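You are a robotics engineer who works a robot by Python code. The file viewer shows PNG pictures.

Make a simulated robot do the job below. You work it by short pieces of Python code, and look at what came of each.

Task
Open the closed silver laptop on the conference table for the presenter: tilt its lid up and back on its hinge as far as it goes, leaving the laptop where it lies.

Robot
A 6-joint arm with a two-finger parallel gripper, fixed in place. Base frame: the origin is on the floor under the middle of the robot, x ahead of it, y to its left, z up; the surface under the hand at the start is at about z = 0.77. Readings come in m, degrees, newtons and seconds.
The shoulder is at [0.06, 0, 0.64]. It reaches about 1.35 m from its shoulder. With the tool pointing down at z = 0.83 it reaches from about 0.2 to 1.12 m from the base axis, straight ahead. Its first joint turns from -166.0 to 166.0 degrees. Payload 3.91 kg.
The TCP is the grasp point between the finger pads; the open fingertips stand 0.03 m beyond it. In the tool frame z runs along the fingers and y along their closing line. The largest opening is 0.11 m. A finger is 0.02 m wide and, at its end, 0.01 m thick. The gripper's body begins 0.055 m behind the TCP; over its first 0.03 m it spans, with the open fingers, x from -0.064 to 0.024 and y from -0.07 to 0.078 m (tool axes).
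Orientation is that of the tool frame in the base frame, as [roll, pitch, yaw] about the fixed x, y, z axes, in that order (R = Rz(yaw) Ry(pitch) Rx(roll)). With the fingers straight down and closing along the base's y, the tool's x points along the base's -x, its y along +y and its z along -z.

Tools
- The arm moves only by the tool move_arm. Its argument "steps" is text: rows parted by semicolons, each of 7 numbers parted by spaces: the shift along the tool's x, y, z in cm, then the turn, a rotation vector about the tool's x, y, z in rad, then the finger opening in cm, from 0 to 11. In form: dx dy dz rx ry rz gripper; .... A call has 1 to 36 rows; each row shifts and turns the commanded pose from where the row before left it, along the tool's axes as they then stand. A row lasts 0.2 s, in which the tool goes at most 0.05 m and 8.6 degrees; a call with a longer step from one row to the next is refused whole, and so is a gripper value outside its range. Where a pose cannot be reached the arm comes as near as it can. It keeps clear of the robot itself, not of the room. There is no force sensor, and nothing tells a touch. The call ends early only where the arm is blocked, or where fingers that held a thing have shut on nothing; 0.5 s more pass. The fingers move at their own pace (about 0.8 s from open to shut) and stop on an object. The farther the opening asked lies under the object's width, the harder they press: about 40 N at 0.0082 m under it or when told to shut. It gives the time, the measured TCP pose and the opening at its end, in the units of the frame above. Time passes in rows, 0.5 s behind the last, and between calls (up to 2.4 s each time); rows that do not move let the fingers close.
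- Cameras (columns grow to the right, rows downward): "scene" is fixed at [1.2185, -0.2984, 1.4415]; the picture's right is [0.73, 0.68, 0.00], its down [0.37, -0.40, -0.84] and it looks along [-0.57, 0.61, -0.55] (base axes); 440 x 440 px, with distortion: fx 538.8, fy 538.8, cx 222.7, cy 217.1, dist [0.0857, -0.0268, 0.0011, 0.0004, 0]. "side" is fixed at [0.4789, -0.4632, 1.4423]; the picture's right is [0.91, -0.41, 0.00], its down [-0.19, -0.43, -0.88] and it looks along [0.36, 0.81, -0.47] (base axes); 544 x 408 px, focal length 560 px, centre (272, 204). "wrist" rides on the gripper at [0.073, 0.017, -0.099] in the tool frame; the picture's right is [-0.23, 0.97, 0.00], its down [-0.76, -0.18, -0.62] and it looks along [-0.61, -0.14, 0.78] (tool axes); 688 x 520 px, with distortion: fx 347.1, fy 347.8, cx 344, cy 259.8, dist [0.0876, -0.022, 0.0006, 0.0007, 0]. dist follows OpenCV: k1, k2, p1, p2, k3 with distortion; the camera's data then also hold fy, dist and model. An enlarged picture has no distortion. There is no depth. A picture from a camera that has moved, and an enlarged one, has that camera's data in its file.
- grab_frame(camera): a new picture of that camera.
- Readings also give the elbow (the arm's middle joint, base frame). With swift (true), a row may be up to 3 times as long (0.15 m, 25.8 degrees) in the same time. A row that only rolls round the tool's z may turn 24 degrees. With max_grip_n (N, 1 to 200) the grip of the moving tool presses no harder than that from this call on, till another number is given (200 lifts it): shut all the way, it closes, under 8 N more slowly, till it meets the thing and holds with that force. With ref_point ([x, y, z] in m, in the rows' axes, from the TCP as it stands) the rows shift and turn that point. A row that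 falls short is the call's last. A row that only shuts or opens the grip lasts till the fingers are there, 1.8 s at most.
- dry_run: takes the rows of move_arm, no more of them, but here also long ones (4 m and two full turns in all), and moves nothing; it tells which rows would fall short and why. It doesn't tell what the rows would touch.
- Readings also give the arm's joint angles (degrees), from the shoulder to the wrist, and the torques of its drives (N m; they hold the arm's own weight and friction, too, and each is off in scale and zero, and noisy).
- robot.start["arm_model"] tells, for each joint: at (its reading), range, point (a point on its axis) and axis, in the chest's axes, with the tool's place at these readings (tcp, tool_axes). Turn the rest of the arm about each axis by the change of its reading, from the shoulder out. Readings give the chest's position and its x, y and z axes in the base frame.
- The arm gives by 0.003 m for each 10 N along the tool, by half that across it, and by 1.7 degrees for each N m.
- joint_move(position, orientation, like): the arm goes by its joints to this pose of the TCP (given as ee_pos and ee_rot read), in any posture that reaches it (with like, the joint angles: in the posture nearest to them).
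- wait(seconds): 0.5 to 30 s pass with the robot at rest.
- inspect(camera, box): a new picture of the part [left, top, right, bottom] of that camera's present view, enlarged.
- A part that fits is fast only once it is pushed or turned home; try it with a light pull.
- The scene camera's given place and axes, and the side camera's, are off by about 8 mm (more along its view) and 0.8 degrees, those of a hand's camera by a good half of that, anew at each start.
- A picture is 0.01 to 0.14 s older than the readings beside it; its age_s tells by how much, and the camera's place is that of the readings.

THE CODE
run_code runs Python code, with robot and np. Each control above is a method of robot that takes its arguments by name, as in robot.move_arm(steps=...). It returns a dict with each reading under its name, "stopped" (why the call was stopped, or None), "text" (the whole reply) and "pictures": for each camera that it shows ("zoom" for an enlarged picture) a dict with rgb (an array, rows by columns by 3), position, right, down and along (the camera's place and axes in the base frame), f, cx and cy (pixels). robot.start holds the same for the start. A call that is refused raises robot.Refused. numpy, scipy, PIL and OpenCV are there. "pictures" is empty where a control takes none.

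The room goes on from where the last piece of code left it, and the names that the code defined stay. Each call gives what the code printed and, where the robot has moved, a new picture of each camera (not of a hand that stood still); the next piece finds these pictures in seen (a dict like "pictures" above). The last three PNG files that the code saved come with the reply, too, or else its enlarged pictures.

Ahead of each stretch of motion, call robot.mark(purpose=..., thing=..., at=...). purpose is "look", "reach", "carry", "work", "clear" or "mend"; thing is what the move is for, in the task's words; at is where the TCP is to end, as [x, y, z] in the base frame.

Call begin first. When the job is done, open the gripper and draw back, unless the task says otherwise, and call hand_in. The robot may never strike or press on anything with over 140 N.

Request:
begin()

```text
The code runs in /workdir/runs/start0.
time: 0.0
ee_pos: [0.6199, 0.3005, 1.1974]
ee_rot: [-179.9, 0.1, -180.0]
finger_gap: 0.11
joint angles: [-28.3, 6.5, 0.0, 69.0, 0.0, 104.3, 28.3]
joint torques: [1.34, -32.77, -2.77, -22.65, 0.04, 0.01, 0.19]
elbow: [0.1579, 0.0559, 1.2267]
chest position: [0.0627, 0.001, 0.6393]
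chest axes: [[1.0, 0.0, -0.0032], [0.0, 1.0, -0.0012], [0.0032, 0.0012, 1.0]]
at 0 s; pictures: scene, wrist, side
```

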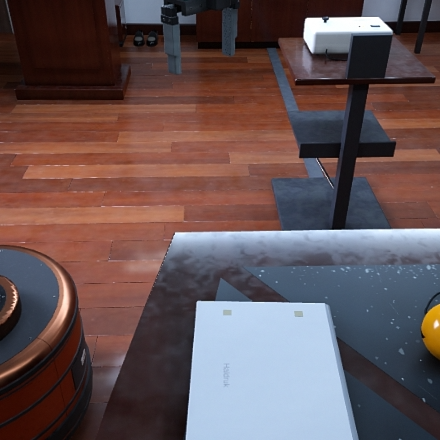

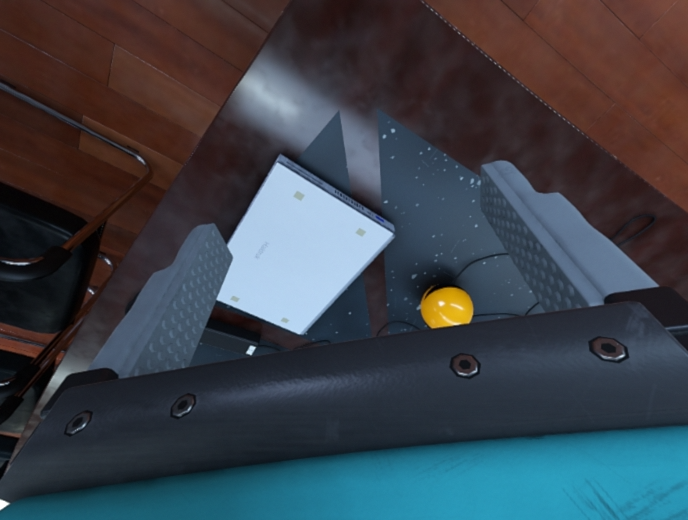

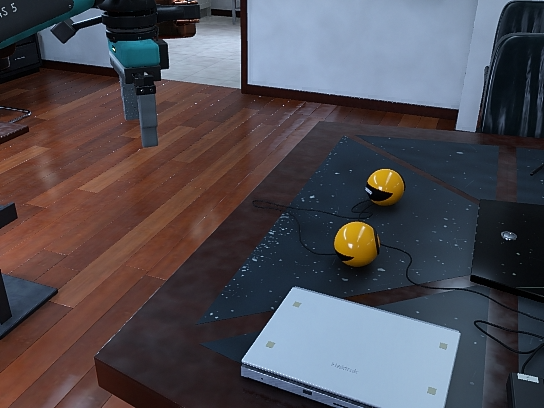

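```python
print(robot.start.keys())
print(robot.start['arm_model'])
for k,v in robot.start['pictures'].items():
    print(k,{a:b for a,b in v.items() if a!='rgb'})
r1=robot.inspect(camera='side',box=[220,260,480,408])
r2=robot.inspect(camera='scene',box=[170,260,380,440])
r3=robot.inspect(camera='wrist',box=[190,130,420,360])
for r in (r1,r2,r3):
    v=r['pictures']['zoom']; print(v['rgb'].shape,{a:b for a,b in v.items() if a!='rgb'})
print(r3['text'])
```

```text
dict_keys(['stopped', 'text', 'time', 'ee_pos', 'ee_rot', 'finger_gap', 'joint angles', 'joint torques', 'elbow', 'chest position', 'chest axes', 'pictures', 'arm_model'])
{'at': [-28.3, 6.54, 0.0, 69.0, -0.03, 104.27, 28.32], 'range': [[-164.0, 164.0], [-84.0, 118.0], [0.0, 0.0], [2.0, 147.0], [-164.0, 164.0], [-115.0, 115.0], [-172.0, 172.0]], 'point': [[-0.0016, -0.0006, -0.1493], [-0.002, -0.0008, 0.0007], [0.0152, 0.0086, 0.1775], [0.096, 0.0523, 0.5848], [0.2348, 0.1271, 0.6738], [0.5518, 0.2978, 0.768], [0.5522, 0.2979, 0.698]], 'axis': [[0.0032, 0.0012, -1.0], [-0.474, 0.8805, -0.0004], [0.0, 0.0, 0.0], [-0.474, 0.8805, -0.0004], [0.8518, 0.4587, 0.2531], [-0.4739, 0.8806, -0.001], [0.0064, 0.0024, -1.0]], 'slides': [False, False, False, False, False, False, False], 'tcp': [0.5531, 0.2982, 0.563], 'tool_axes': [[-1.0, 0.0005, -0.0064], [0.0005, 1.0, 0.0024], [0.0064, 0.0024, -1.0]]}
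scene {'position': array([ 1.2185, -0.2984,  1.4415]), 'right': array([0.7343, 0.6788, 0.    ]), 'down': array([ 0.373 , -0.4035, -0.8355]), 'along': array([-0.5671,  0.6135, -0.5495]), 'f': 538.8, 'cx': 222.7, 'cy': 217.1, 'fy': 538.8, 'dist': array([ 0.0857, -0.0268,  0.0011,  0.0004,  0.    ]), 'model': 'radial', 'age_s': 0.096}
wrist {'position': array([0.5479, 0.3161, 1.2956]), 'right': array([2.273e-01, 9.738e-01, 8.000e-04]), 'down': array([ 0.7603, -0.1779,  0.6248]), 'along': array([ 0.6086, -0.1414, -0.7808]), 'f': 347.1, 'cx': 344.0, 'cy': 259.8, 'fy': 347.8, 'dist': array([ 0.0876, -0.022 ,  0.0006,  0.0007,  0.    ]), 'model': 'radial', 'age_s': 0.105}
side {'position': array([ 0.4789, -0.4632,  1.4423]), 'right': array([ 0.9113, -0.4118,  0.    ]), 'down': array([-0.1922, -0.4253, -0.8844]), 'along': array([ 0.3642,  0.8059, -0.4667]), 'f': 560.5, 'cx': 272.0, 'cy': 204.0, 'age_s': 0.096}
(408, 544, 3) {'position': array([ 0.4789, -0.4632,  1.4423]), 'right': array([ 0.9113, -0.4118,  0.    ]), 'down': array([-0.1922, -0.4253, -0.8844]), 'along': array([ 0.3642,  0.8059, -0.4667]), 'f': 1172.7, 'cx': 108.8, 'cy': -18.8, 'age_s': 0.096}
(440, 440, 3) {'position': array([ 1.2185, -0.2984,  1.4415]), 'right': array([0.7343, 0.6788, 0.    ]), 'down': array([ 0.373 , -0.4035, -0.8355]), 'along': array([-0.5671,  0.6135, -0.5495]), 'f': 1136.1, 'cx': 110.9, 'cy': -24.7, 'age_s': 0.096}
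(516, 688, 3) {'position': array([0.5479, 0.3161, 1.2956]), 'right': array([2.273e-01, 9.738e-01, 8.000e-04]), 'down': array([ 0.7603, -0.1779,  0.6248]), 'along': array([ 0.6086, -0.1414, -0.7808]), 'f': 788.4, 'cx': 430.3, 'cy': 290.7, 'age_s': 0.105}
2.27 times; it has an f, cx and cy of its own
at 0 s; pictures: 002_zoom.png, 003_zoom.png, 004_zoom.png
```

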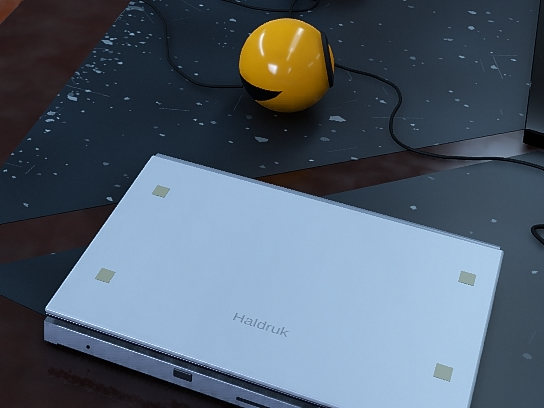

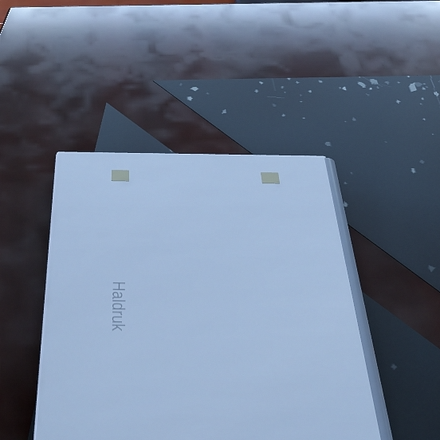

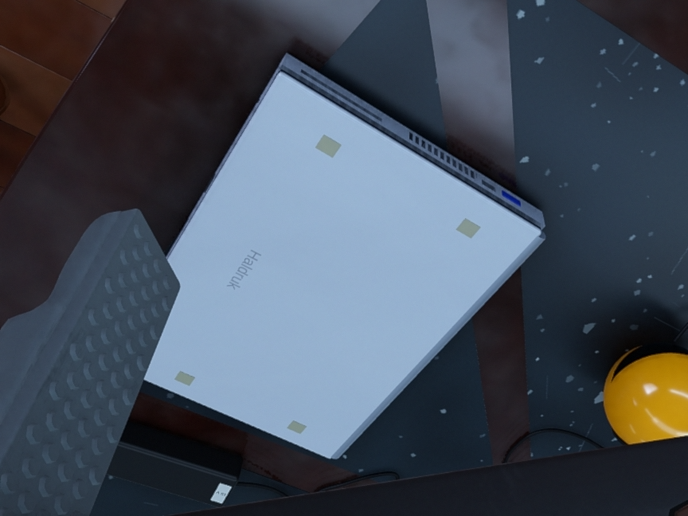

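```python
from PIL import Image
Z={}
def zoom(name,cam,box):
    r=robot.inspect(camera=cam,box=box); Z[name]=r['pictures']['zoom']; return Z[name]
zoom('s1','side',[230,330,334,408])
zoom('s2','side',[310,345,394,408])
zoom('w1','wrist',[260,140,410,252])
```

```text
at 0 s; pictures: 005_zoom.png, 006_zoom.png, 007_zoom.png
```

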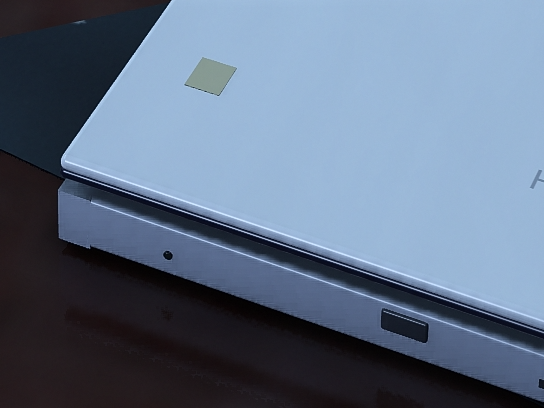

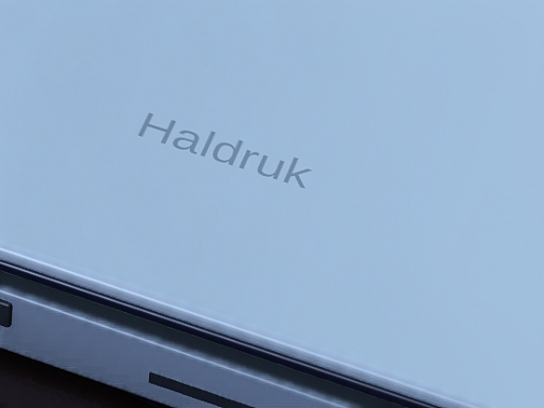

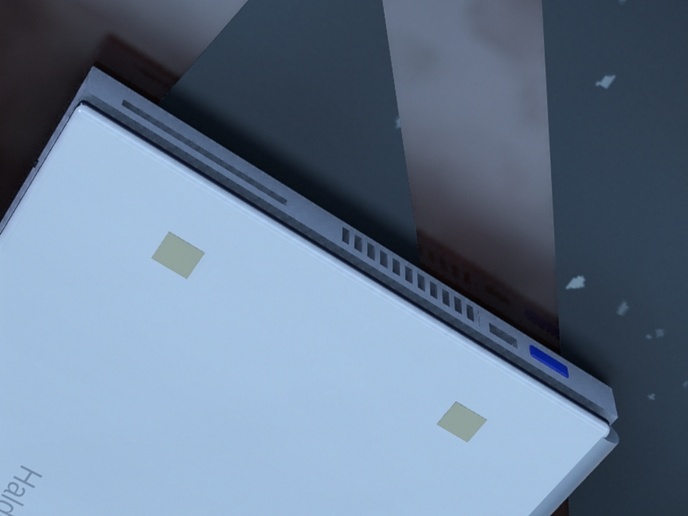

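```python
import cv2
from scipy.spatial.transform import Rotation as Rot
Z['S']=r1['pictures']['zoom'];Z['C']=r2['pictures']['zoom'];Z['W']=r3['pictures']['zoom']
def ray(c,u,v):
    fy=c.get('fy',c['f'])
    if 'dist' in c:
        K=np.array([[c['f'],0,c['cx']],[0,fy,c['cy']],[0,0,1]])
        x,y=cv2.undistortPoints(np.array([[[u,v]]],float),K,np.array(c['dist']))[0,0]
    else: x,y=(u-c['cx'])/c['f'],(v-c['cy'])/fy
    d=c['along']+x*c['right']+y*c['down']; return np.array(c['position']),d/np.linalg.norm(d)
def tri(*rs):
    A=sum(np.eye(3)-np.outer(d,d) for o,d in rs); b=sum((np.eye(3)-np.outer(d,d))@o for o,d in rs)
    p=np.linalg.solve(A,b); return p,[round(np.linalg.norm(np.cross(p-o,d))*1000,1) for o,d in rs]
def onz(c,u,v,z):
    o,d=ray(c,u,v); return o+d*(z-o[2])/d[2]
def proj(c,p):
    q=np.array(p)-c['position']; x,y=q@c['right']/(q@c['along']),q@c['down']/(q@c['along'])
    if 'dist' in c:
        k1,k2,p1,p2,k3=c['dist']; r2_=x*x+y*y; s=1+k1*r2_+k2*r2_**2
        x,y=x*s+2*p1*x*y+p2*(r2_+2*x*x), y*s+p1*(r2_+2*y*y)+2*p2*x*y
    return np.array([c['cx']+c['f']*x,c['cy']+c.get('fy',c['f'])*y])
np.set_printoptions(precision=4,suppress=True)
obs={'sqFL':dict(S=(105,275),C=(120,175.5),W=(328,146)),
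'sqBL':dict(S=(161,191),C=(270,178),W=(468.5,228)),
'sqFR':dict(S=(443,372),W=(185,378)),
'sqBR':dict(S=(467,278),W=(296.5,426.5)),
'FL':dict(S=(46,310),C=(56,152),W=(280,71)),
'BL':dict(S=(154,156),C=(324,156),W=(541,232)),
'BR':dict(S=(503,251),W=(332,458))}
for k,o in obs.items():
    print(k,tri(*[ray(Z[c],*uv) for c,uv in o.items()]))
    for c,uv in o.items(): print('    ',c,onz(Z[c],*uv,0.80))
```

```text
sqFL (array([0.7752, 0.1895, 0.8127]), [np.float64(10.8), np.float64(5.3), np.float64(8.7)])
     S [0.7711 0.1907 0.8   ]
     C [0.7623 0.206  0.8   ]
     W [0.7911 0.186  0.8   ]
sqBL (array([0.8634, 0.2688, 0.8117]), [np.float64(11.2), np.float64(5.2), np.float64(8.6)])
     S [0.8596 0.2681 0.8   ]
     C [0.8533 0.2862 0.8   ]
     W [0.8816 0.2683 0.8   ]
sqFR (array([0.9613, 0.0002, 0.8053]), [np.float64(11.4), np.float64(11.4)])
     S [ 0.9512 -0.0019  0.8   ]
     W [ 0.981 -0.007  0.8  ]
sqBR (array([1.0423, 0.0731, 0.8048]), [np.float64(11.5), np.float64(11.5)])
     S [1.0313 0.0693 0.8   ]
     W [1.0639 0.0678 0.8   ]
FL (array([0.7185, 0.175 , 0.8108]), [np.float64(10.5), np.float64(6.3), np.float64(8.3)])
     S [0.7139 0.1737 0.8   ]
     C [0.7043 0.1906 0.8   ]
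     W [0.7313 0.1721 0.8   ]
BL (array([0.8805, 0.3195, 0.8106]), [np.float64(11.3), np.float64(5.8), np.float64(8.2)])
     S [0.8767 0.3166 0.8   ]
     C [0.8706 0.3377 0.8   ]
     W [0.8977 0.3212 0.8   ]
BR (array([1.0941, 0.09  , 0.8019]), [np.float64(12.3), np.float64(12.3)])
     S [1.0792 0.0827 0.8   ]
     W [1.1148 0.0863 0.8   ]
at 0 s; pictures: none, as the robot has not moved
```

```python
zoom('sg','side',[90,65,210,155])
zoom('cg','scene',[150,0,250,100])
zoom('s3','side',[222,345,282,390])
for nm,c,uv in [('table corner side','side',(95,357)),('table edge side','side',(190,407)),('corner scene','scene',(175,233)),('edge scene','scene',(97,438)),('edge scene left','scene',(438,228))]:
    print(nm,onz(robot.start['pictures'][c],*uv,0.77))
```

```text
table corner side [0.5016 0.3152 0.77  ]
table edge side [0.6167 0.1451 0.77  ]
corner scene [0.4921 0.335  0.77  ]
edge scene [ 0.7748 -0.0745  0.77  ]
edge scene left [0.898  0.7375 0.77  ]
at 0 s; pictures: 008_zoom.png, 009_zoom.png, 010_zoom.png
```

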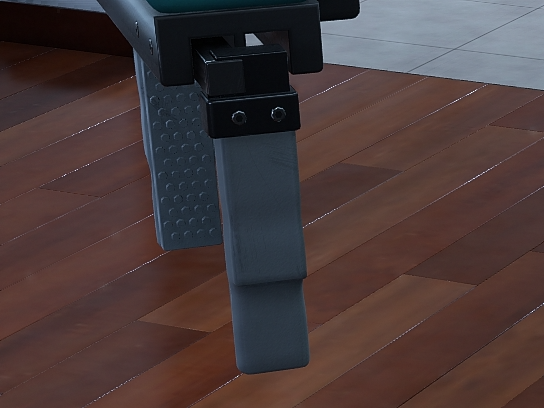

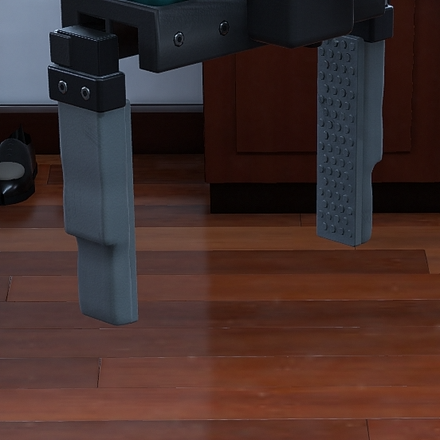

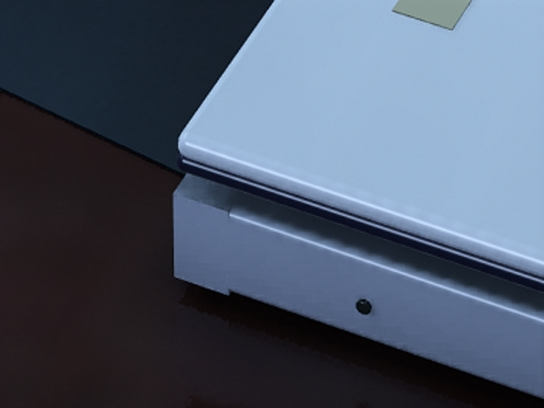

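```python
zoom('sm','side',[180,220,380,370])
zoom('cm','scene',[200,220,440,440])
zoom('wm','wrist',[300,90,520,255])
def pose(r):
    return np.array(r['ee_pos']),Rot.from_euler('xyz',r['ee_rot'],degrees=True).as_matrix()
p0,R0=pose(robot.start)
for c in ('sg','cg'):
    for y in (-0.065,-0.055,0.055,0.065):
        print(c,y,[proj(Z[c],p0+R0@np.array([x,y,0.03])).round(1) for x in (-0.01,0.01)])
c=robot.start['pictures']['wrist']
for y in (-0.065,-0.055,0.055,0.065):
    print(y,[proj(c,p0+R0@np.array([x,y,0.03])).round(1) for x in (-0.01,0.01)])
```

```text
sg -0.065 [array([314.2, 347. ]), array([246.5, 357.5])]
sg -0.055 [array([305.8, 335.7]), array([238.8, 346. ])]
sg 0.055 [array([224. , 226.2]), array([163.3, 234.5])]
sg 0.065 [array([217.4, 217.4]), array([157.3, 225.5])]
cg -0.065 [array([114.9, 347.3]), array([ 75.2, 334.1])]
cg -0.055 [array([136.2, 340.1]), array([ 96.5, 327.2])]
cg 0.055 [array([351. , 267.9]), array([311.6, 256.8])]
cg 0.065 [array([368.9, 261.9]), array([329.5, 250.9])]
-0.065 [array([213.5, 252.7]), array([191.5, 216. ])]
-0.055 [array([234.1, 248.7]), array([213.7, 211.5])]
0.055 [array([482.8, 199.3]), array([484. , 152.6])]
0.065 [array([509., 194.]), array([512.9, 146. ])]
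at 0 s; pictures: 011_zoom.png, 012_zoom.png, 013_zoom.png
```

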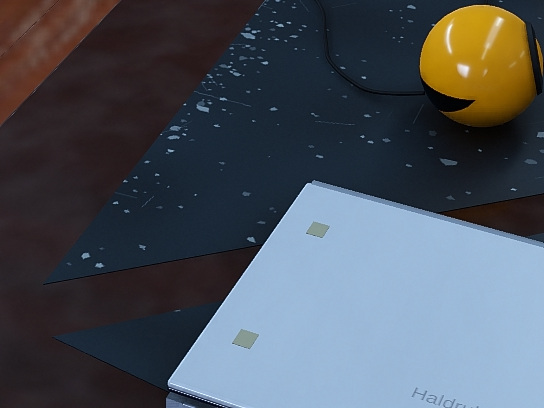

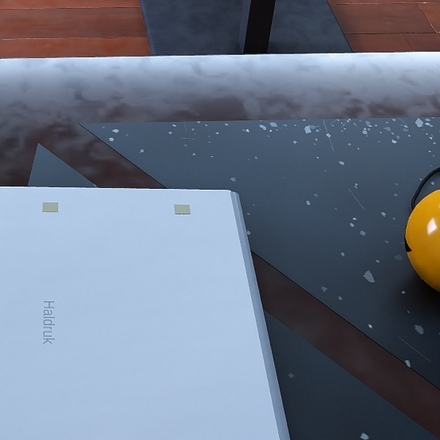

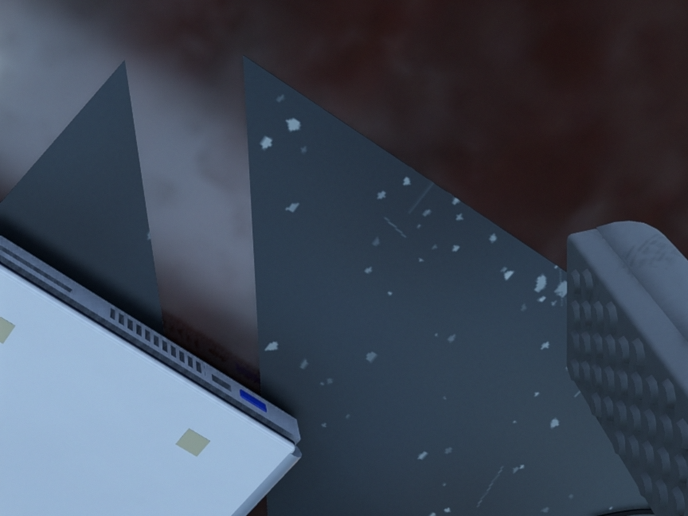

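```python
from scipy.optimize import least_squares
camof={'S':'side','sg':'side','sm':'side','s1':'side','s2':'side','s3':'side','C':'scene','cg':'scene','cm':'scene','W':'wrist','wm':'wrist','w1':'wrist'}
toolof={k:(p0,R0) for k in camof}
obs={'sqFL':dict(s1=(210.5,76),C=(120,175.5),w1=(178,255)),
'sqBL':dict(sm=(317.5,229.5),C=(270,178),w1=(462,421.5)),
'sqFR':dict(S=(443,372),W=(185,378)),
'sqBR':dict(S=(467,278),W=(296.5,426.5)),
'tA':dict(sm=(53,337),cm=(38,143),wm=(125,60)),
'tB':dict(sm=(43,284),cm=(78,123),wm=(244,55)),
't1':dict(sm=(85,256),cm=(115,130),wm=(293,124)),
't2':dict(sm=(100,265),cm=(111,139),wm=(266,143)),
't3':dict(sm=(143,247),cm=(150,151),wm=(292,207)),
't4':dict(sm=(251,239),wm=(271,346)),
't5':dict(sm=(449,162),cm=(369,276),W=(589,329)),
}
known=[('sg',(-.01,-.065,.03),(310,366)),('sg',(.01,-.065,.03),(241,376)),('sg',(.01,.055,.03),(163,251)),
('cg',(-.01,-.065,.03),(117,326)),('cg',(.01,-.065,.03),(80,314)),('cg',(-.01,-.055,.03),(138,320)),('cg',(-.01,.055,.03),(356,247)),('cg',(.01,.055,.03),(317,235)),
('wm',(.01,.055,.03),(568,235)),('wm',(-.01,.055,.03),(568,372)),('W',(-.01,-.055,.03),(180,285)),('W',(.01,-.055,.03),(138,208))]
cams=['side','scene','wrist']
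def fix(c,cam,X,Rt=None):
    i=cams.index(cam); t=X[6*i:6*i+3]; r=X[6*i+3:6*i+6]
    M=np.array([c['right'],c['down'],c['along']]).T
    M2=M@Rot.from_rotvec(r).as_matrix()
    d=dict(c); d['position']=np.array(c['position'])+M@t; d['right'],d['down'],d['along']=M2.T
    return d
def BA():
    names=list(obs)
    P0=np.array([tri(*[ray(Z[c],*uv) for c,uv in obs[n].items()])[0] for n in names])
    def res(X):
        P=X[19:].reshape(-1,3); out=[]
        C={k:fix(Z[k],camof[k],X) for k in camof}
        for n,p in zip(names,P):
            for c,uv in obs[n].items(): out+=list((proj(C[c],p)-uv)/1.0)
            if n[0]=='t': out.append((p[2]-X[18])/0.0005)
        for c,q,uv in known:
            p=toolof[c][0]+toolof[c][1]@np.array(q)
            s=max(1.5,0.0007*C[c]['f']/np.linalg.norm(p-C[c]['position']))
            out+=list((proj(C[c],p)-uv)/s)
        for i,(st,sr) in enumerate([(.006,.6),(.006,.6),(.003,.35)]):
            out+=list(X[6*i:6*i+3]/st/np.array([1,1,1.5]))+list(X[6*i+3:6*i+6]/np.radians(sr))
        out.append((X[18]-0.77)/0.005)
        return np.array(out)
    s=least_squares(res,np.r_[np.zeros(18),0.77,P0.ravel()],x_scale=0.01,loss='soft_l1')
    X=s.x; cov=np.linalg.inv(s.jac.T@s.jac); sd=np.sqrt(np.diag(cov))
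    print('cost',s.cost,len(s.fun),'max',np.abs(s.fun).max())
    for i,c in enumerate(cams): print(c,X[6*i:6*i+3]*1000,np.degrees(X[6*i+3:6*i+6]))
    print('table',X[18],sd[18])
    P=dict(zip(names,X[19:].reshape(-1,3)))
    for i,n in enumerate(names): print(n,P[n],sd[19+3*i:22+3*i]*1000)
    return X,P
X,P=BA()
CC=lambda k: fix(Z[k],camof[k],X)
for n,o in {'lidFL':dict(s3=(181,140),C=(56,152),w1=(82,106)),'baseFLtop':dict(s3=(174,191),w1=(85,91)),'baseFLbot':dict(s3=(175,277),w1=(94,66)),'BL':dict(sm=(308,184),C=(324,156),w1=(609,431)),'BR':dict(S=(503,251),W=(332,458))}.items():
    print(n,tri(*[ray(CC(c),*uv) for c,uv in o.items()]))
```

```text
cost 15.672513632257482 110 max 8.406488002319747
side [ 4.2159 -1.6045  0.3971] [ 0.4655 -0.131  -0.7884]
scene [ 1.2938 -4.9411 -0.595 ] [-0.7743 -0.0829 -0.3874]
wrist [ 0.7732 -2.8197 -0.8362] [ 0.5567 -0.1076  0.0576]
table 0.7740825369866245 0.0023236288838056566
sqFL [0.7772 0.1912 0.8097] [1.7087 1.7602 2.0916]
sqBL [0.8652 0.2709 0.8094] [1.9799 1.9076 2.2255]
sqFR [0.9606 0.0035 0.8086] [2.8317 2.5619 2.8976]
sqBR [1.0409 0.0763 0.8087] [3.1564 2.5733 2.9998]
tA [0.6804 0.2788 0.7739] [1.5542 1.7439 2.3136]
tB [0.6901 0.3312 0.7741] [1.5399 1.8225 2.3341]
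t1 [0.7255 0.3483 0.7742] [1.6135 1.8961 2.3467]
t2 [0.7315 0.3346 0.7742] [1.6303 1.8772 2.3434]
t3 [0.7655 0.3421 0.774 ] [1.7497 1.9668 2.3554]
t4 [0.8383 0.3201 0.7742] [2.0407 2.0592 2.3796]
t5 [1.0155 0.3485 0.774 ] [2.8068 2.5788 2.4088]
lidFL (array([0.7208, 0.1766, 0.8081]), [np.float64(0.5), np.float64(0.7), np.float64(0.6)])
baseFLtop (array([0.7201, 0.1767, 0.7966]), [np.float64(0.3), np.float64(0.3)])
baseFLbot (array([0.7199, 0.1767, 0.7761]), [np.float64(0.2), np.float64(0.2)])
BL (array([0.8822, 0.3219, 0.8084]), [np.float64(0.5), np.float64(0.4), np.float64(0.3)])
BR (array([1.0923, 0.0933, 0.806 ]), [np.float64(0.2), np.float64(0.2)])
at 0 s; pictures: none, as the robot has not moved
```

```python
yaw=np.radians(42.3)
U=np.array([np.cos(yaw),np.sin(yaw),0]);Wd=np.array([np.sin(yaw),-np.cos(yaw),0]);UP=np.array([0,0,1.])
O=np.array([0.7201,0.1767,0])
L=lambda u,w,z: O+u*U+w*Wd+z*UP
toL=lambda p: np.array([(p-O)@U,(p-O)@Wd,p[2]])
def rect(c,fn,ar,br,res):
    a=np.arange(ar[0],ar[1],res*np.sign(ar[1]-ar[0]));b=np.arange(br[0],br[1],res*np.sign(br[1]-br[0]))
    A,B=np.meshgrid(a,b); Pp=fn(A[...,None],B[...,None]); q=Pp-c['position']
    x=q@c['right']/(q@c['along']);y=q@c['down']/(q@c['along'])
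    if 'dist' in c:
        k1,k2,p1,p2,k3=c['dist']; r2_=x*x+y*y; s=1+k1*r2_+k2*r2_**2
        x,y=x*s+2*p1*x*y+p2*(r2_+2*x*x), y*s+p1*(r2_+2*y*y)+2*p2*x*y
    return cv2.remap(np.ascontiguousarray(c['rgb']),(c['cx']+c['f']*x).astype('f4'),(c['cy']+c.get('fy',c['f'])*y).astype('f4'),cv2.INTER_CUBIC)
im=rect(CC('s3'),lambda a,b:L(0,a,b),(-0.01,0.06),(0.815,0.765),0.0001)
for z in np.arange(0.77,0.815,0.005):
    y=int(round((0.815-z)/0.0001)); cv2.line(im,(0,y),(60,y),(255,255,0),1); cv2.putText(im,'%.3f'%z,(0,y-2),0,0.4,(255,255,0))
Image.fromarray(im).save('front.png')
im=rect(CC('w1'),lambda a,b:L(a,0,b),(-0.01,0.24),(0.82,0.765),0.0002)
for z in np.arange(0.77,0.815,0.01):
    y=int(round((0.82-z)/0.0002)); cv2.line(im,(0,y),(40,y),(255,255,0),1); cv2.putText(im,'%.3f'%z,(0,y-2),0,0.4,(255,255,0))
Image.fromarray(im).save('left.png')
ims=[rect(fix(robot.start['pictures'][c],c,X),lambda a,b:L(b,a,0.774),(-0.35,0.6),(0.65,-0.3),0.002) for c in cams]
Image.fromarray(np.hstack(ims)).save('top.png')
for nm,c,uv in [('table corner side','side',(95,357)),('table edge side','side',(190,407)),('corner scene','scene',(175,233)),('edge scene','scene',(97,438)),('edge scene left','scene',(438,228))]:
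    print(nm,toL(onz(fix(robot.start['pictures'][c],c,X),*uv,0.773)))
cs=fix(robot.start['pictures']['side'],'side',X);cw=fix(robot.start['pictures']['wrist'],'wrist',X)
b=tri(ray(cs,357,244),ray(cw,447,309));print(b,toL(b[0]), 23/560*np.linalg.norm(b[0]-cs['position']))
print(toL(np.array([1.0923, 0.0933, 0.806 ])),toL(np.array([0.8822, 0.3219, 0.8084])))
```

```text
table corner side [-0.0618 -0.2466  0.773 ]
table edge side [-0.0887 -0.0435  0.773 ]
corner scene [-0.0602 -0.2466  0.773 ]
edge scene [-0.1247  0.2341  0.773 ]
edge scene left [ 0.5025 -0.2769  0.773 ]
(array([1.0711, 0.3984, 0.8187]), [np.float64(0.7), np.float64(0.7)]) [0.4088 0.0723 0.8187] 0.04995786571464398
[0.2192 0.3122 0.806 ] [0.2176 0.0017 0.8084]
at 0 s; pictures: front.png, left.png, top.png
```

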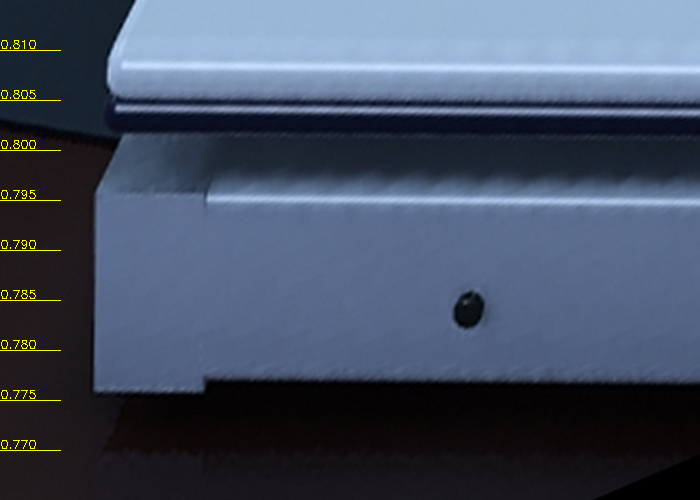

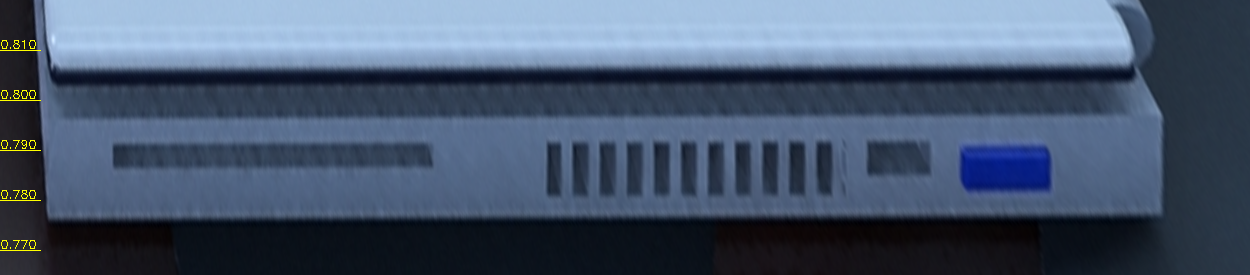

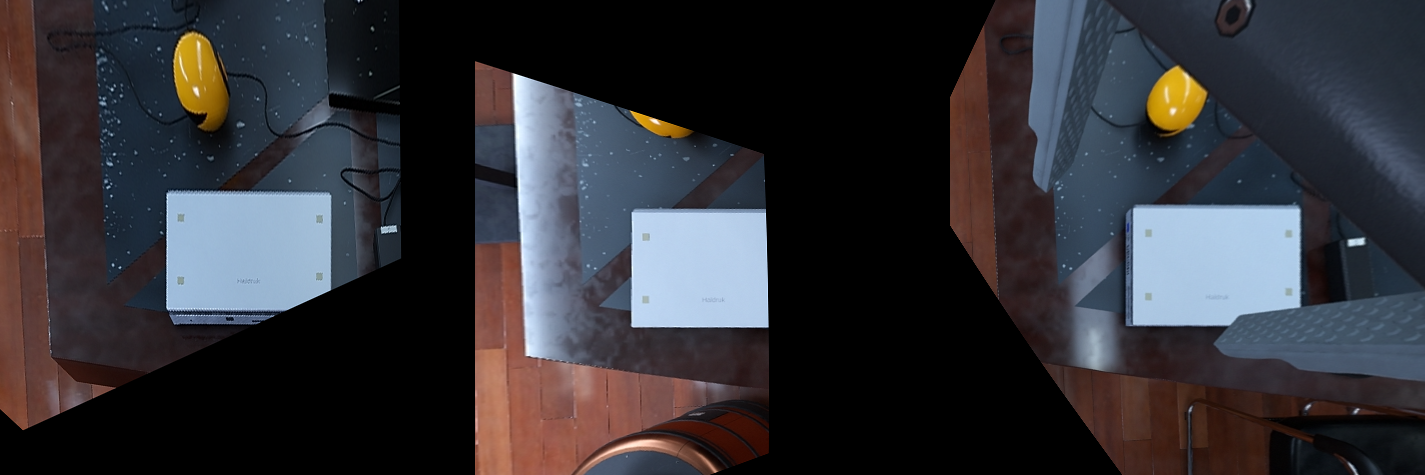

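```python
from scipy.spatial.transform import Slerp
TIP=np.array([0,-0.055,0.03])
def Rth(th):
    th=np.radians(th); z=np.cos(th)*U-np.sin(th)*UP; x=-Wd; return np.array([x,np.cross(z,x),z]).T
def tipPose(u,w,z,th):
    R=Rth(th); return L(u,w,z)-R@TIP,R
def rows(start,poses,g=11):
    out=[];p,R=start
    for q,Q in poses:
        d=R.T@(q-p)*100; r=Rot.from_matrix(R.T@Q).as_rotvec()
        out.append(' '.join('%.4f'%v for v in d)+' '+' '.join('%.6f'%v for v in r)+' %g'%g); p,R=q,Q
    return '; '.join(out)
def line(a,b,n,ease=True):
    s=np.arange(1,n+1)/n
    if ease: s=s*s*(3-2*s)
    sl=Slerp([0,1],Rot.from_matrix([a[1],b[1]]))
    return [(a[0]+(b[0]-a[0])*t,sl(t).as_matrix()) for t in s]
cmd=(p0,R0)
WC=0.155
pre=tipPose(-0.015,WC,0.803,30)
path=line(cmd,pre,16)
for p,R in path: print(toL(p+R@TIP),toL(p+R@np.array([0,0.055,0.03])))
H=np.array([0.213,0.800])
arc=[tipPose(H[0]-0.2*np.cos(a),WC,H[1]+0.2*np.sin(a),30) for a in np.radians(np.arange(10,151,10))]
print(robot.dry_run(steps=rows(cmd,path+arc))['text'])
print(robot.dry_run(steps=rows(cmd,path))['text'])
def onu(c,u_,v_,u0=0):
    o,d=ray(c,u_,v_); return toL(o+d*(u0-(o-O)@U)/(d@U))
print('button',onu(CC('s1'),382,310),onu(CC('s1'),428,343),'slot',onu(CC('s2'),150,374))
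```

```text
[-0.0281 -0.1152  1.1632] [ 0.0466 -0.1959  1.1642]
[-0.0288 -0.1065  1.1509] [ 0.0478 -0.1854  1.1554]
[-0.0297 -0.0931  1.132 ] [ 0.0494 -0.169   1.1419]
[-0.0305 -0.0758  1.1074] [ 0.0512 -0.1474  1.1245]
[-0.0311 -0.0554  1.0786] [ 0.053  -0.1216  1.1041]
[-0.0312 -0.0327  1.0467] [ 0.0544 -0.0923  1.0816]
[-0.0307 -0.0084  1.0129] [ 0.0551 -0.0606  1.0576]
[-0.0296  0.0168  0.9784] [ 0.0551 -0.0275  1.033 ]
[-0.0278  0.042   0.9444] [0.0542 0.0061 1.0083]
[-0.0256  0.0667  0.912 ] [0.0525 0.0388 0.9843]
[-0.0232  0.0899  0.8822] [0.0501 0.0697 0.9617]
[-0.0207  0.1109  0.856 ] [0.0474 0.0975 0.9413]
[-0.0185  0.1288  0.8341] [0.0447 0.121  0.9238]
[-0.0167  0.1428  0.8174] [0.0423 0.1392 0.9102]
[-0.0154  0.1518  0.8067] [0.0406 0.1509 0.9014]
[-0.015  0.155  0.803] [0.04   0.155  0.8983]
every row is in reach
every row is in reach
button [0.     0.1066 0.7909] [0.     0.1214 0.7839] slot [-0.      0.156   0.7839]
at 0 s; pictures: scene, wrist, side
```

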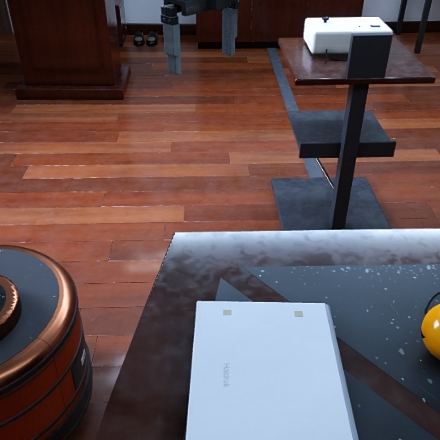

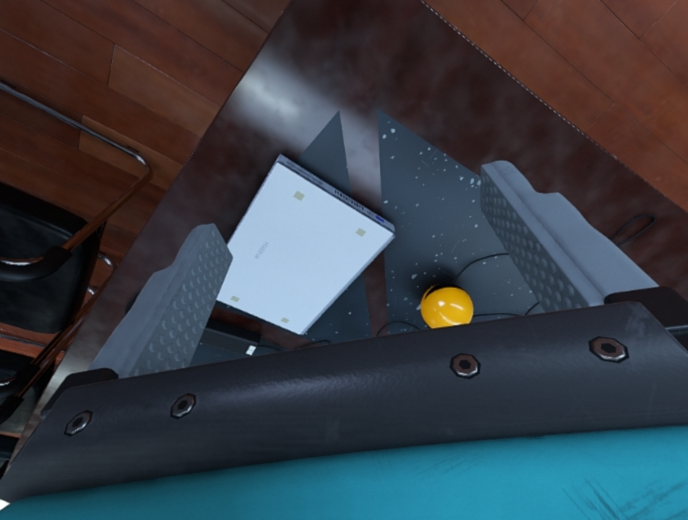

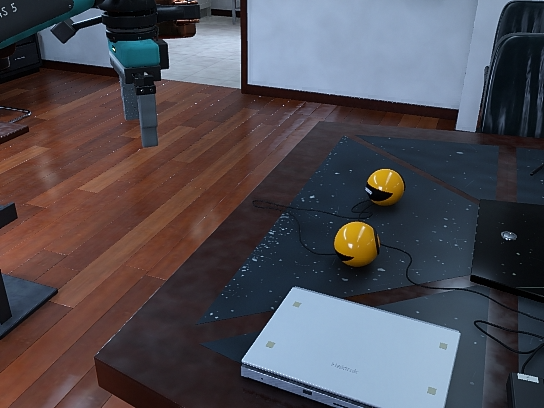

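```python
log=[]
def go(poses,g=11):
    global cmd,last
    last=robot.move_arm(steps=rows(cmd,poses,g)); cmd=poses[-1]
    p,R=pose(last); log.append((cmd,last))
    print('stopped',last['stopped'],'t',last['time'],'gap',last['finger_gap'])
    print('tip cmd',toL(cmd[0]+cmd[1]@TIP),'meas',toL(p+R@TIP),'rot err',np.degrees(Rot.from_matrix(cmd[1].T@R).as_rotvec()))
    print('q',last['joint angles'],'tau',last['joint torques'])
    return last
pre=tipPose(-0.016,WC,0.810,30)
robot.mark(purpose='reach',thing='lid of the silver laptop',at=[float(v) for v in tipPose(0.002,WC,0.800,30)[0]])
r=go(line(cmd,pre,17))
pPre=pose(r)
print(proj(r['pictures']['wrist'],L(0,WC,0.8)),proj(fix(r['pictures']['scene'],'scene',X),L(0,WC,0.8)))
```

```text
stopped None t 4.6 gap 0.11
tip cmd [-0.016  0.155  0.81 ] meas [-0.017   0.1556  0.8118] rot err [-0.      0.2598 -0.15  ]
q [6.3, 8.1, 0.0, 112.8, 78.4, 41.7, -14.3] tau [1.49, -34.53, -2.95, -23.19, 0.78, 0.36, 0.11]
Traceback (most recent call last):
  File "code9", line 14, in <module>
    print(proj(r['pictures']['wrist'],L(0,WC,0.8)),proj(fix(r['pictures']['scene'],'scene',X),L(0,WC,0.8)))
               ~~~~~~~~~~~~~^^^^^^^^^
KeyError: 'wrist'
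at 5 s; pictures: scene, wrist, side
```

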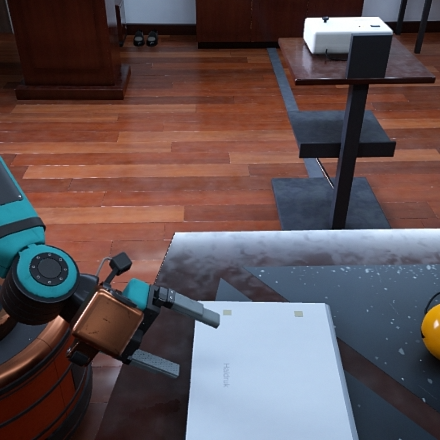

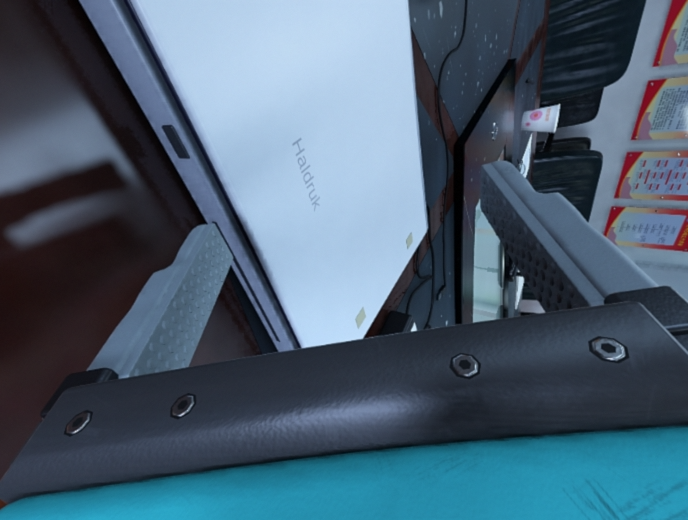

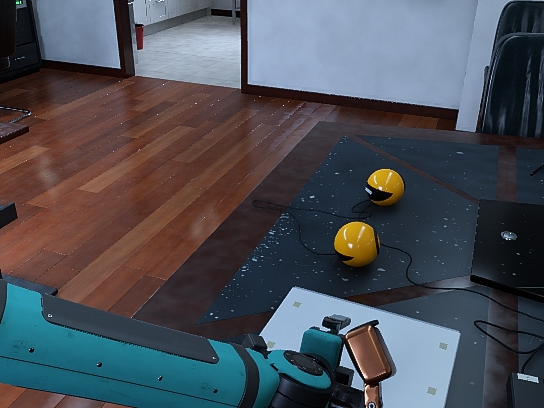

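```python
def zoom(name,cam,box):
    r=robot.inspect(camera=cam,box=box); Z[name]=r['pictures']['zoom']; camof[name]=cam; toolof[name]=pose(r); return r
r=zoom('w2','wrist',[165,190,281,278])
zoom('c2','scene',[135,335,209,409])
zoom('w3','wrist',[130,90,350,255])
p,R=pose(r);print(r['ee_pos'],r['ee_rot'],toL(p+R@TIP))
for c in ('w2','c2'):
    for y in (-0.065,-0.055):
        print(c,y,[proj(CC(c),p+R@np.array([x,y,0.03])).round(1) for x in (-0.01,0.01)])
    print(toL(CC(c)['position']))
```

```text
Traceback (most recent call last):
  File "code10", line 3, in <module>
    r=zoom('w2','wrist',[165,190,281,278])
  File "code10", line 2, in zoom
    r=robot.inspect(camera=cam,box=box); Z[name]=r['pictures']['zoom']; camof[name]=cam; toolof[name]=pose(r); return r
                                                                                                      ~~~~^^^
  File "code5", line 5, in pose
    return np.array(r['ee_pos']),Rot.from_euler('xyz',r['ee_rot'],degrees=True).as_matrix()
                    ~^^^^^^^^^^
KeyError: 'ee_pos'
at 5 s; pictures: 019_zoom.png
```

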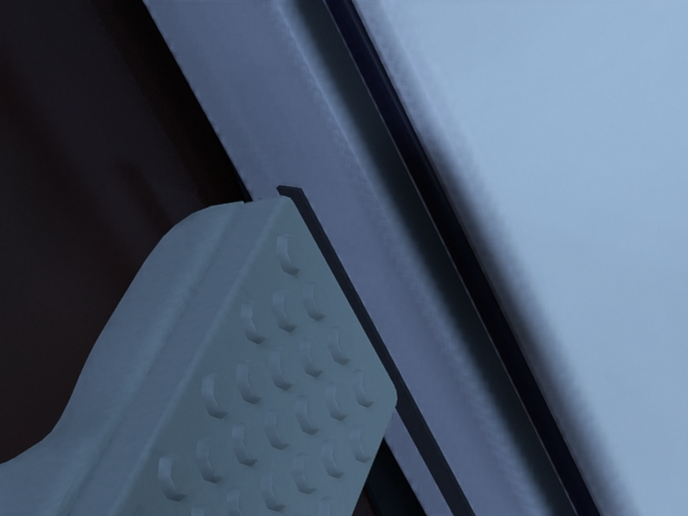

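```python
cw0=robot.start['pictures']['wrist']
Mc=lambda c: np.array([c['right'],c['down'],c['along']]).T
Rct=R0.T@Mc(cw0); pct=R0.T@(cw0['position']-p0)
def pose_from_cam(c):
    R=Rot.from_matrix(Mc(c)@Rct.T).as_matrix(); return c['position']-R@pct,R
def now():
    return pose_from_cam(robot.grab_frame(camera='wrist')['pictures']['wrist'])
cur=pose_from_cam(Z['w2']); toolof['w2']=cur
def zoom(name,cam,box):
    r=robot.inspect(camera=cam,box=box); Z[name]=r['pictures']['zoom']; camof[name]=cam; toolof[name]=cur; return r
zoom('c2','scene',[135,335,209,409])
zoom('w3','wrist',[130,90,350,255])
zoom('w4','wrist',[280,200,460,335])
p,R=cur;print(toL(p+R@TIP),np.degrees(Rot.from_matrix(cmd[1].T@R).as_rotvec()),pct)
for c in ('w2','c2'):
    for y in (-0.065,-0.055):
        print(c,y,[proj(CC(c),p+R@np.array([x,y,0.03])).round(1) for x in (-0.01,0.01)])
    print(toL(CC(c)['position']))
```

```text
[-0.0166  0.1547  0.8129] [ 0.13    0.2183 -0.1415] [ 0.0718  0.0154 -0.0984]
w2 -0.065 [array([283.3, 423.6]), array([159.9, 215.6])]
w2 -0.055 [array([400.7, 400.6]), array([285.6, 188.9])]
[-0.0909  0.0807  0.9388]
c2 -0.065 [array([243.5, 276.3]), array([249.9, 211.6])]
c2 -0.055 [array([262.5, 253.1]), array([268.5, 188.5])]
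[0.0502 0.6846 1.446 ]
at 5 s; pictures: 020_zoom.png, 021_zoom.png, 022_zoom.png
```

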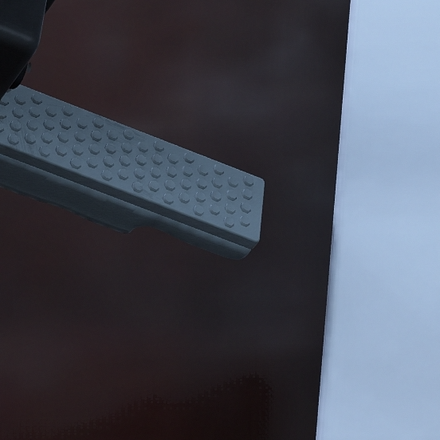

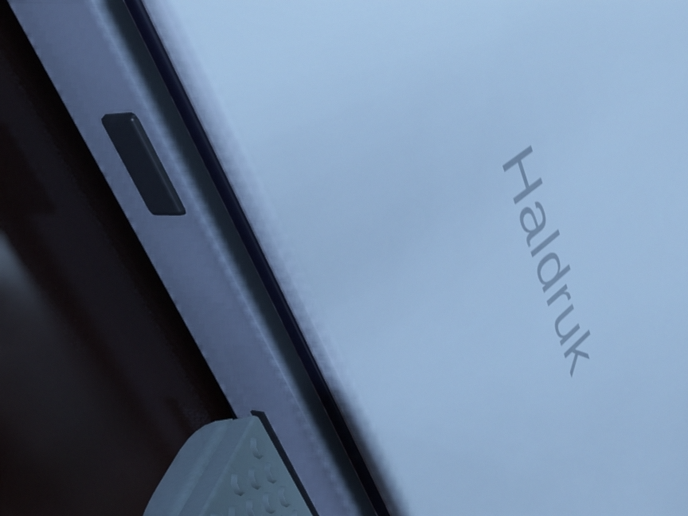

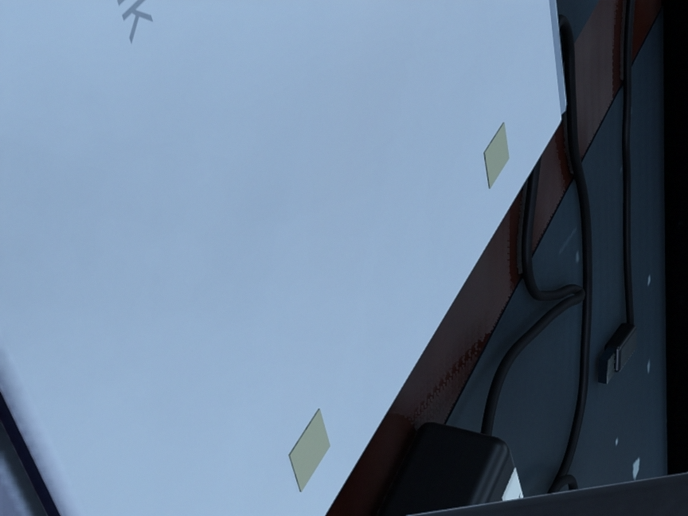

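```python
def ray2(c,u_,v_):
    o,d=ray(c,u_,v_); o=toL(o); d2=np.array([d@U,d[2]]); return o[[0,2]],d2/np.linalg.norm(d2)
def x2(a,b):
    t=np.linalg.solve(np.array([a[1],-b[1]]).T,b[0]-a[0]); return a[0]+t[0]*a[1]
def atu(a,u0): return a[0]+a[1]*(u0-a[0][0])/a[1][0]
def atz(a,z0): return a[0]+a[1]*(z0-a[0][1])/a[1][1]
g=Z['w2']['rgb'].astype(float)
print('w2 row300',[(x,int(g[299:302,x].mean())) for x in range(330,540,3)])
g=Z['c2']['rgb'].astype(float)
print('c2 row210',[(x,int(g[208:213,x].mean())) for x in list(range(256,268))+list(range(328,342))])
tipx=x2(ray2(CC('w2'),346,300),ray2(CC('c2'),262,210));print('tip',tipx)
print('lid front',atz(ray2(CC('c2'),334,210),0.807))
im1=rect(CC('w2'),lambda a,b:L(0,a,b),(0.145,0.185),(0.815,0.77),0.0001)
im2=rect(CC('s2'),lambda a,b:L(0,a,b),(0.145,0.185),(0.815,0.77),0.0001)
im=np.hstack([im1,im2]); im=np.clip(255*(im/255.)**0.7,0,255).astype('u1')
for z in np.arange(0.775,0.815,0.005):
    y=int(round((0.815-z)/0.0001)); cv2.line(im,(380,y),(420,y),(255,255,0),1); cv2.putText(im,'%.3f'%z,(380,y-2),0,0.4,(255,255,0))
Image.fromarray(im).save('front2.png')
print('sq',proj(CC('w4'),P['sqFR']),proj(CC('w4'),P['sqBR']))
```

```text
w2 row300 [(330, 100), (333, 99), (336, 99), (339, 101), (342, 101), (345, 102), (348, 36), (351, 27), (354, 25), (357, 30), (360, 39), (363, 103), (366, 98), (369, 98), (372, 99), (375, 100), (378, 99), (381, 100), (384, 101), (387, 101), (390, 99), (393, 99), (396, 97), (399, 96), (402, 95), (405, 95), (408, 92), (411, 90), (414, 90), (417, 95), (420, 94), (423, 93), (426, 97), (429, 96), (432, 88), (435, 80), (438, 71), (441, 55), (444, 39), (447, 29), (450, 26), (453, 22), (456, 20), (459, 19), (462, 19), (465, 17), (468, 17), (471, 40), (474, 5), (477, 6), (480, 5), (483, 7), (486, 7), (489, 9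), (492, 8), (495, 7), (498, 30), (501, 43), (504, 47), (507, 48), (510, 58), (513, 73), (516, 84), (519, 96), (522, 108), (525, 115), (528, 120), (531, 128), (534, 136), (537, 148)]
c2 row210 [(256, 109), (257, 108), (258, 109), (259, 108), (260, 111), (261, 112), (262, 43), (263, 28), (264, 35), (265, 34), (266, 34), (267, 34), (328, 37), (329, 37), (330, 37), (331, 38), (332, 30), (333, 55), (334, 181), (335, 170), (336, 175), (337, 180), (338, 180), (339, 178), (340, 181), (341, 183)]
tip [-0.0175  0.8145]
lid front [-0.0004  0.807 ]
sq [302.3583 447.6776] [492.7403 152.3734]
at 5 s; pictures: front2.png
```

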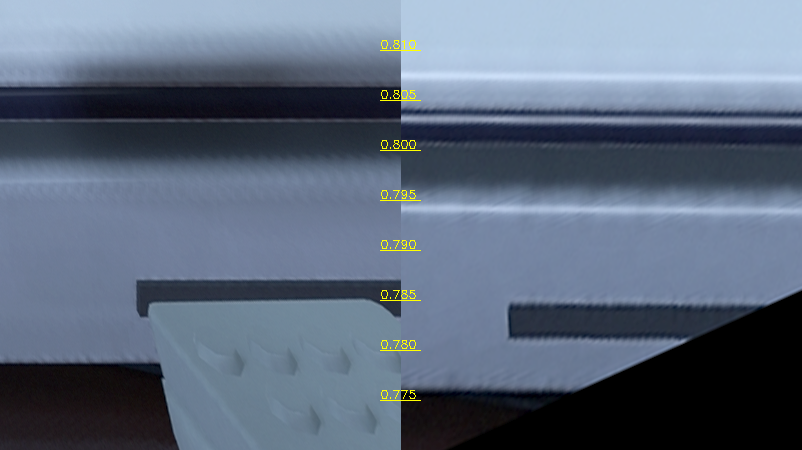

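```python
r=go(line(cmd,tipPose(0.001,WC,0.7978,30),5))
def look():
    global cur
    cur=now()
    zoom('w2','wrist',[165,190,281,278]); zoom('c2','scene',[155,345,229,419])
    print('tip from cam',toL(cur[0]+cur[1]@TIP))
look()
```

```text
stopped None t 6.0 gap 0.11
tip cmd [0.001  0.155  0.7978] meas [-0.0003  0.1548  0.7993] rot err [-0.      0.2598 -0.15  ]
q [5.0, 9.6, 0.0, 112.3, 79.9, 40.5, -15.6] tau [0.78, -35.36, -2.87, -23.09, 0.83, 0.36, 0.01]
tip from cam [0.0006 0.154  0.8003]
at 6 s; pictures: scene, wrist, side, 025_zoom.png, 026_zoom.png
```

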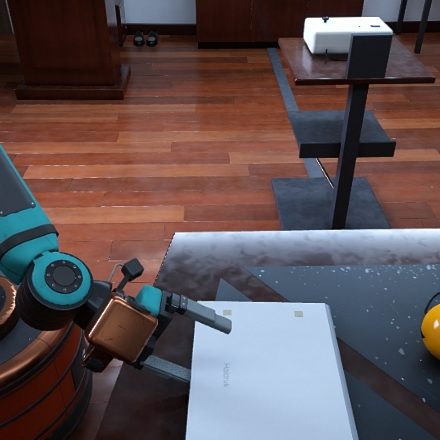

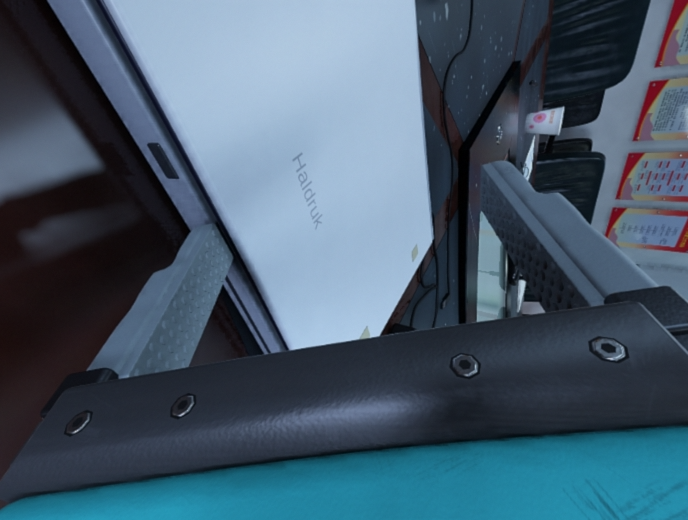

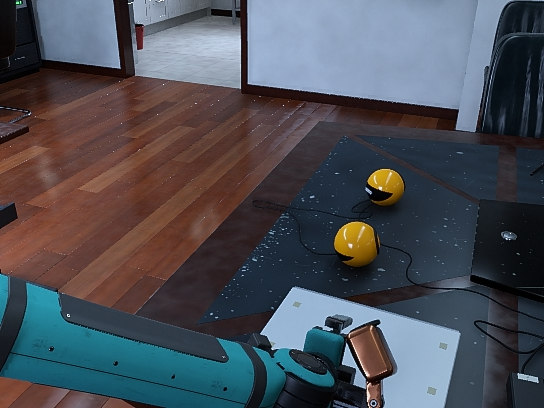

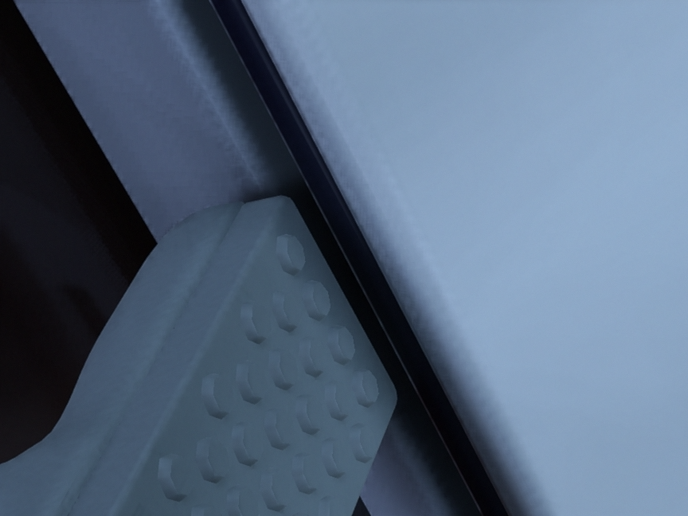

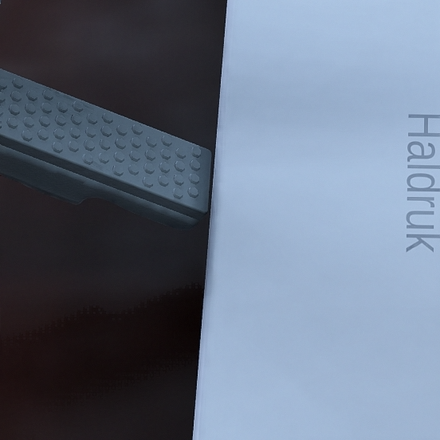

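```python
pts=[(0.0026,0.7979),(0.0034,0.7982),(0.0040,0.7993),(0.0044,0.802),(0.0047,0.806),(0.0051,0.812),(0.0057,0.819),(0.0064,0.825),(0.0069,0.829)]
ps=[tipPose(u,WC,z,30) for u,z in pts]
robot.mark(purpose='work',thing='lid of the silver laptop',at=[float(v) for v in ps[-1][0]])
r=go(ps)
cur=now()
zoom('w2','wrist',[165,190,281,278]); zoom('c2','scene',[150,280,270,400])
```

```text
stopped None t 8.2 gap 0.11
tip cmd [0.0069 0.155  0.829 ] meas [0.007  0.1553 0.8297] rot err [ 0.3     0.1729 -0.1005]
q [4.7, 8.7, 0.0, 109.8, 75.9, 40.8, -10.1] tau [1.02, -35.71, -2.78, -23.51, 0.92, 0.38, 0.08]
at 8 s; pictures: scene, wrist, side, 030_zoom.png, 031_zoom.png
```

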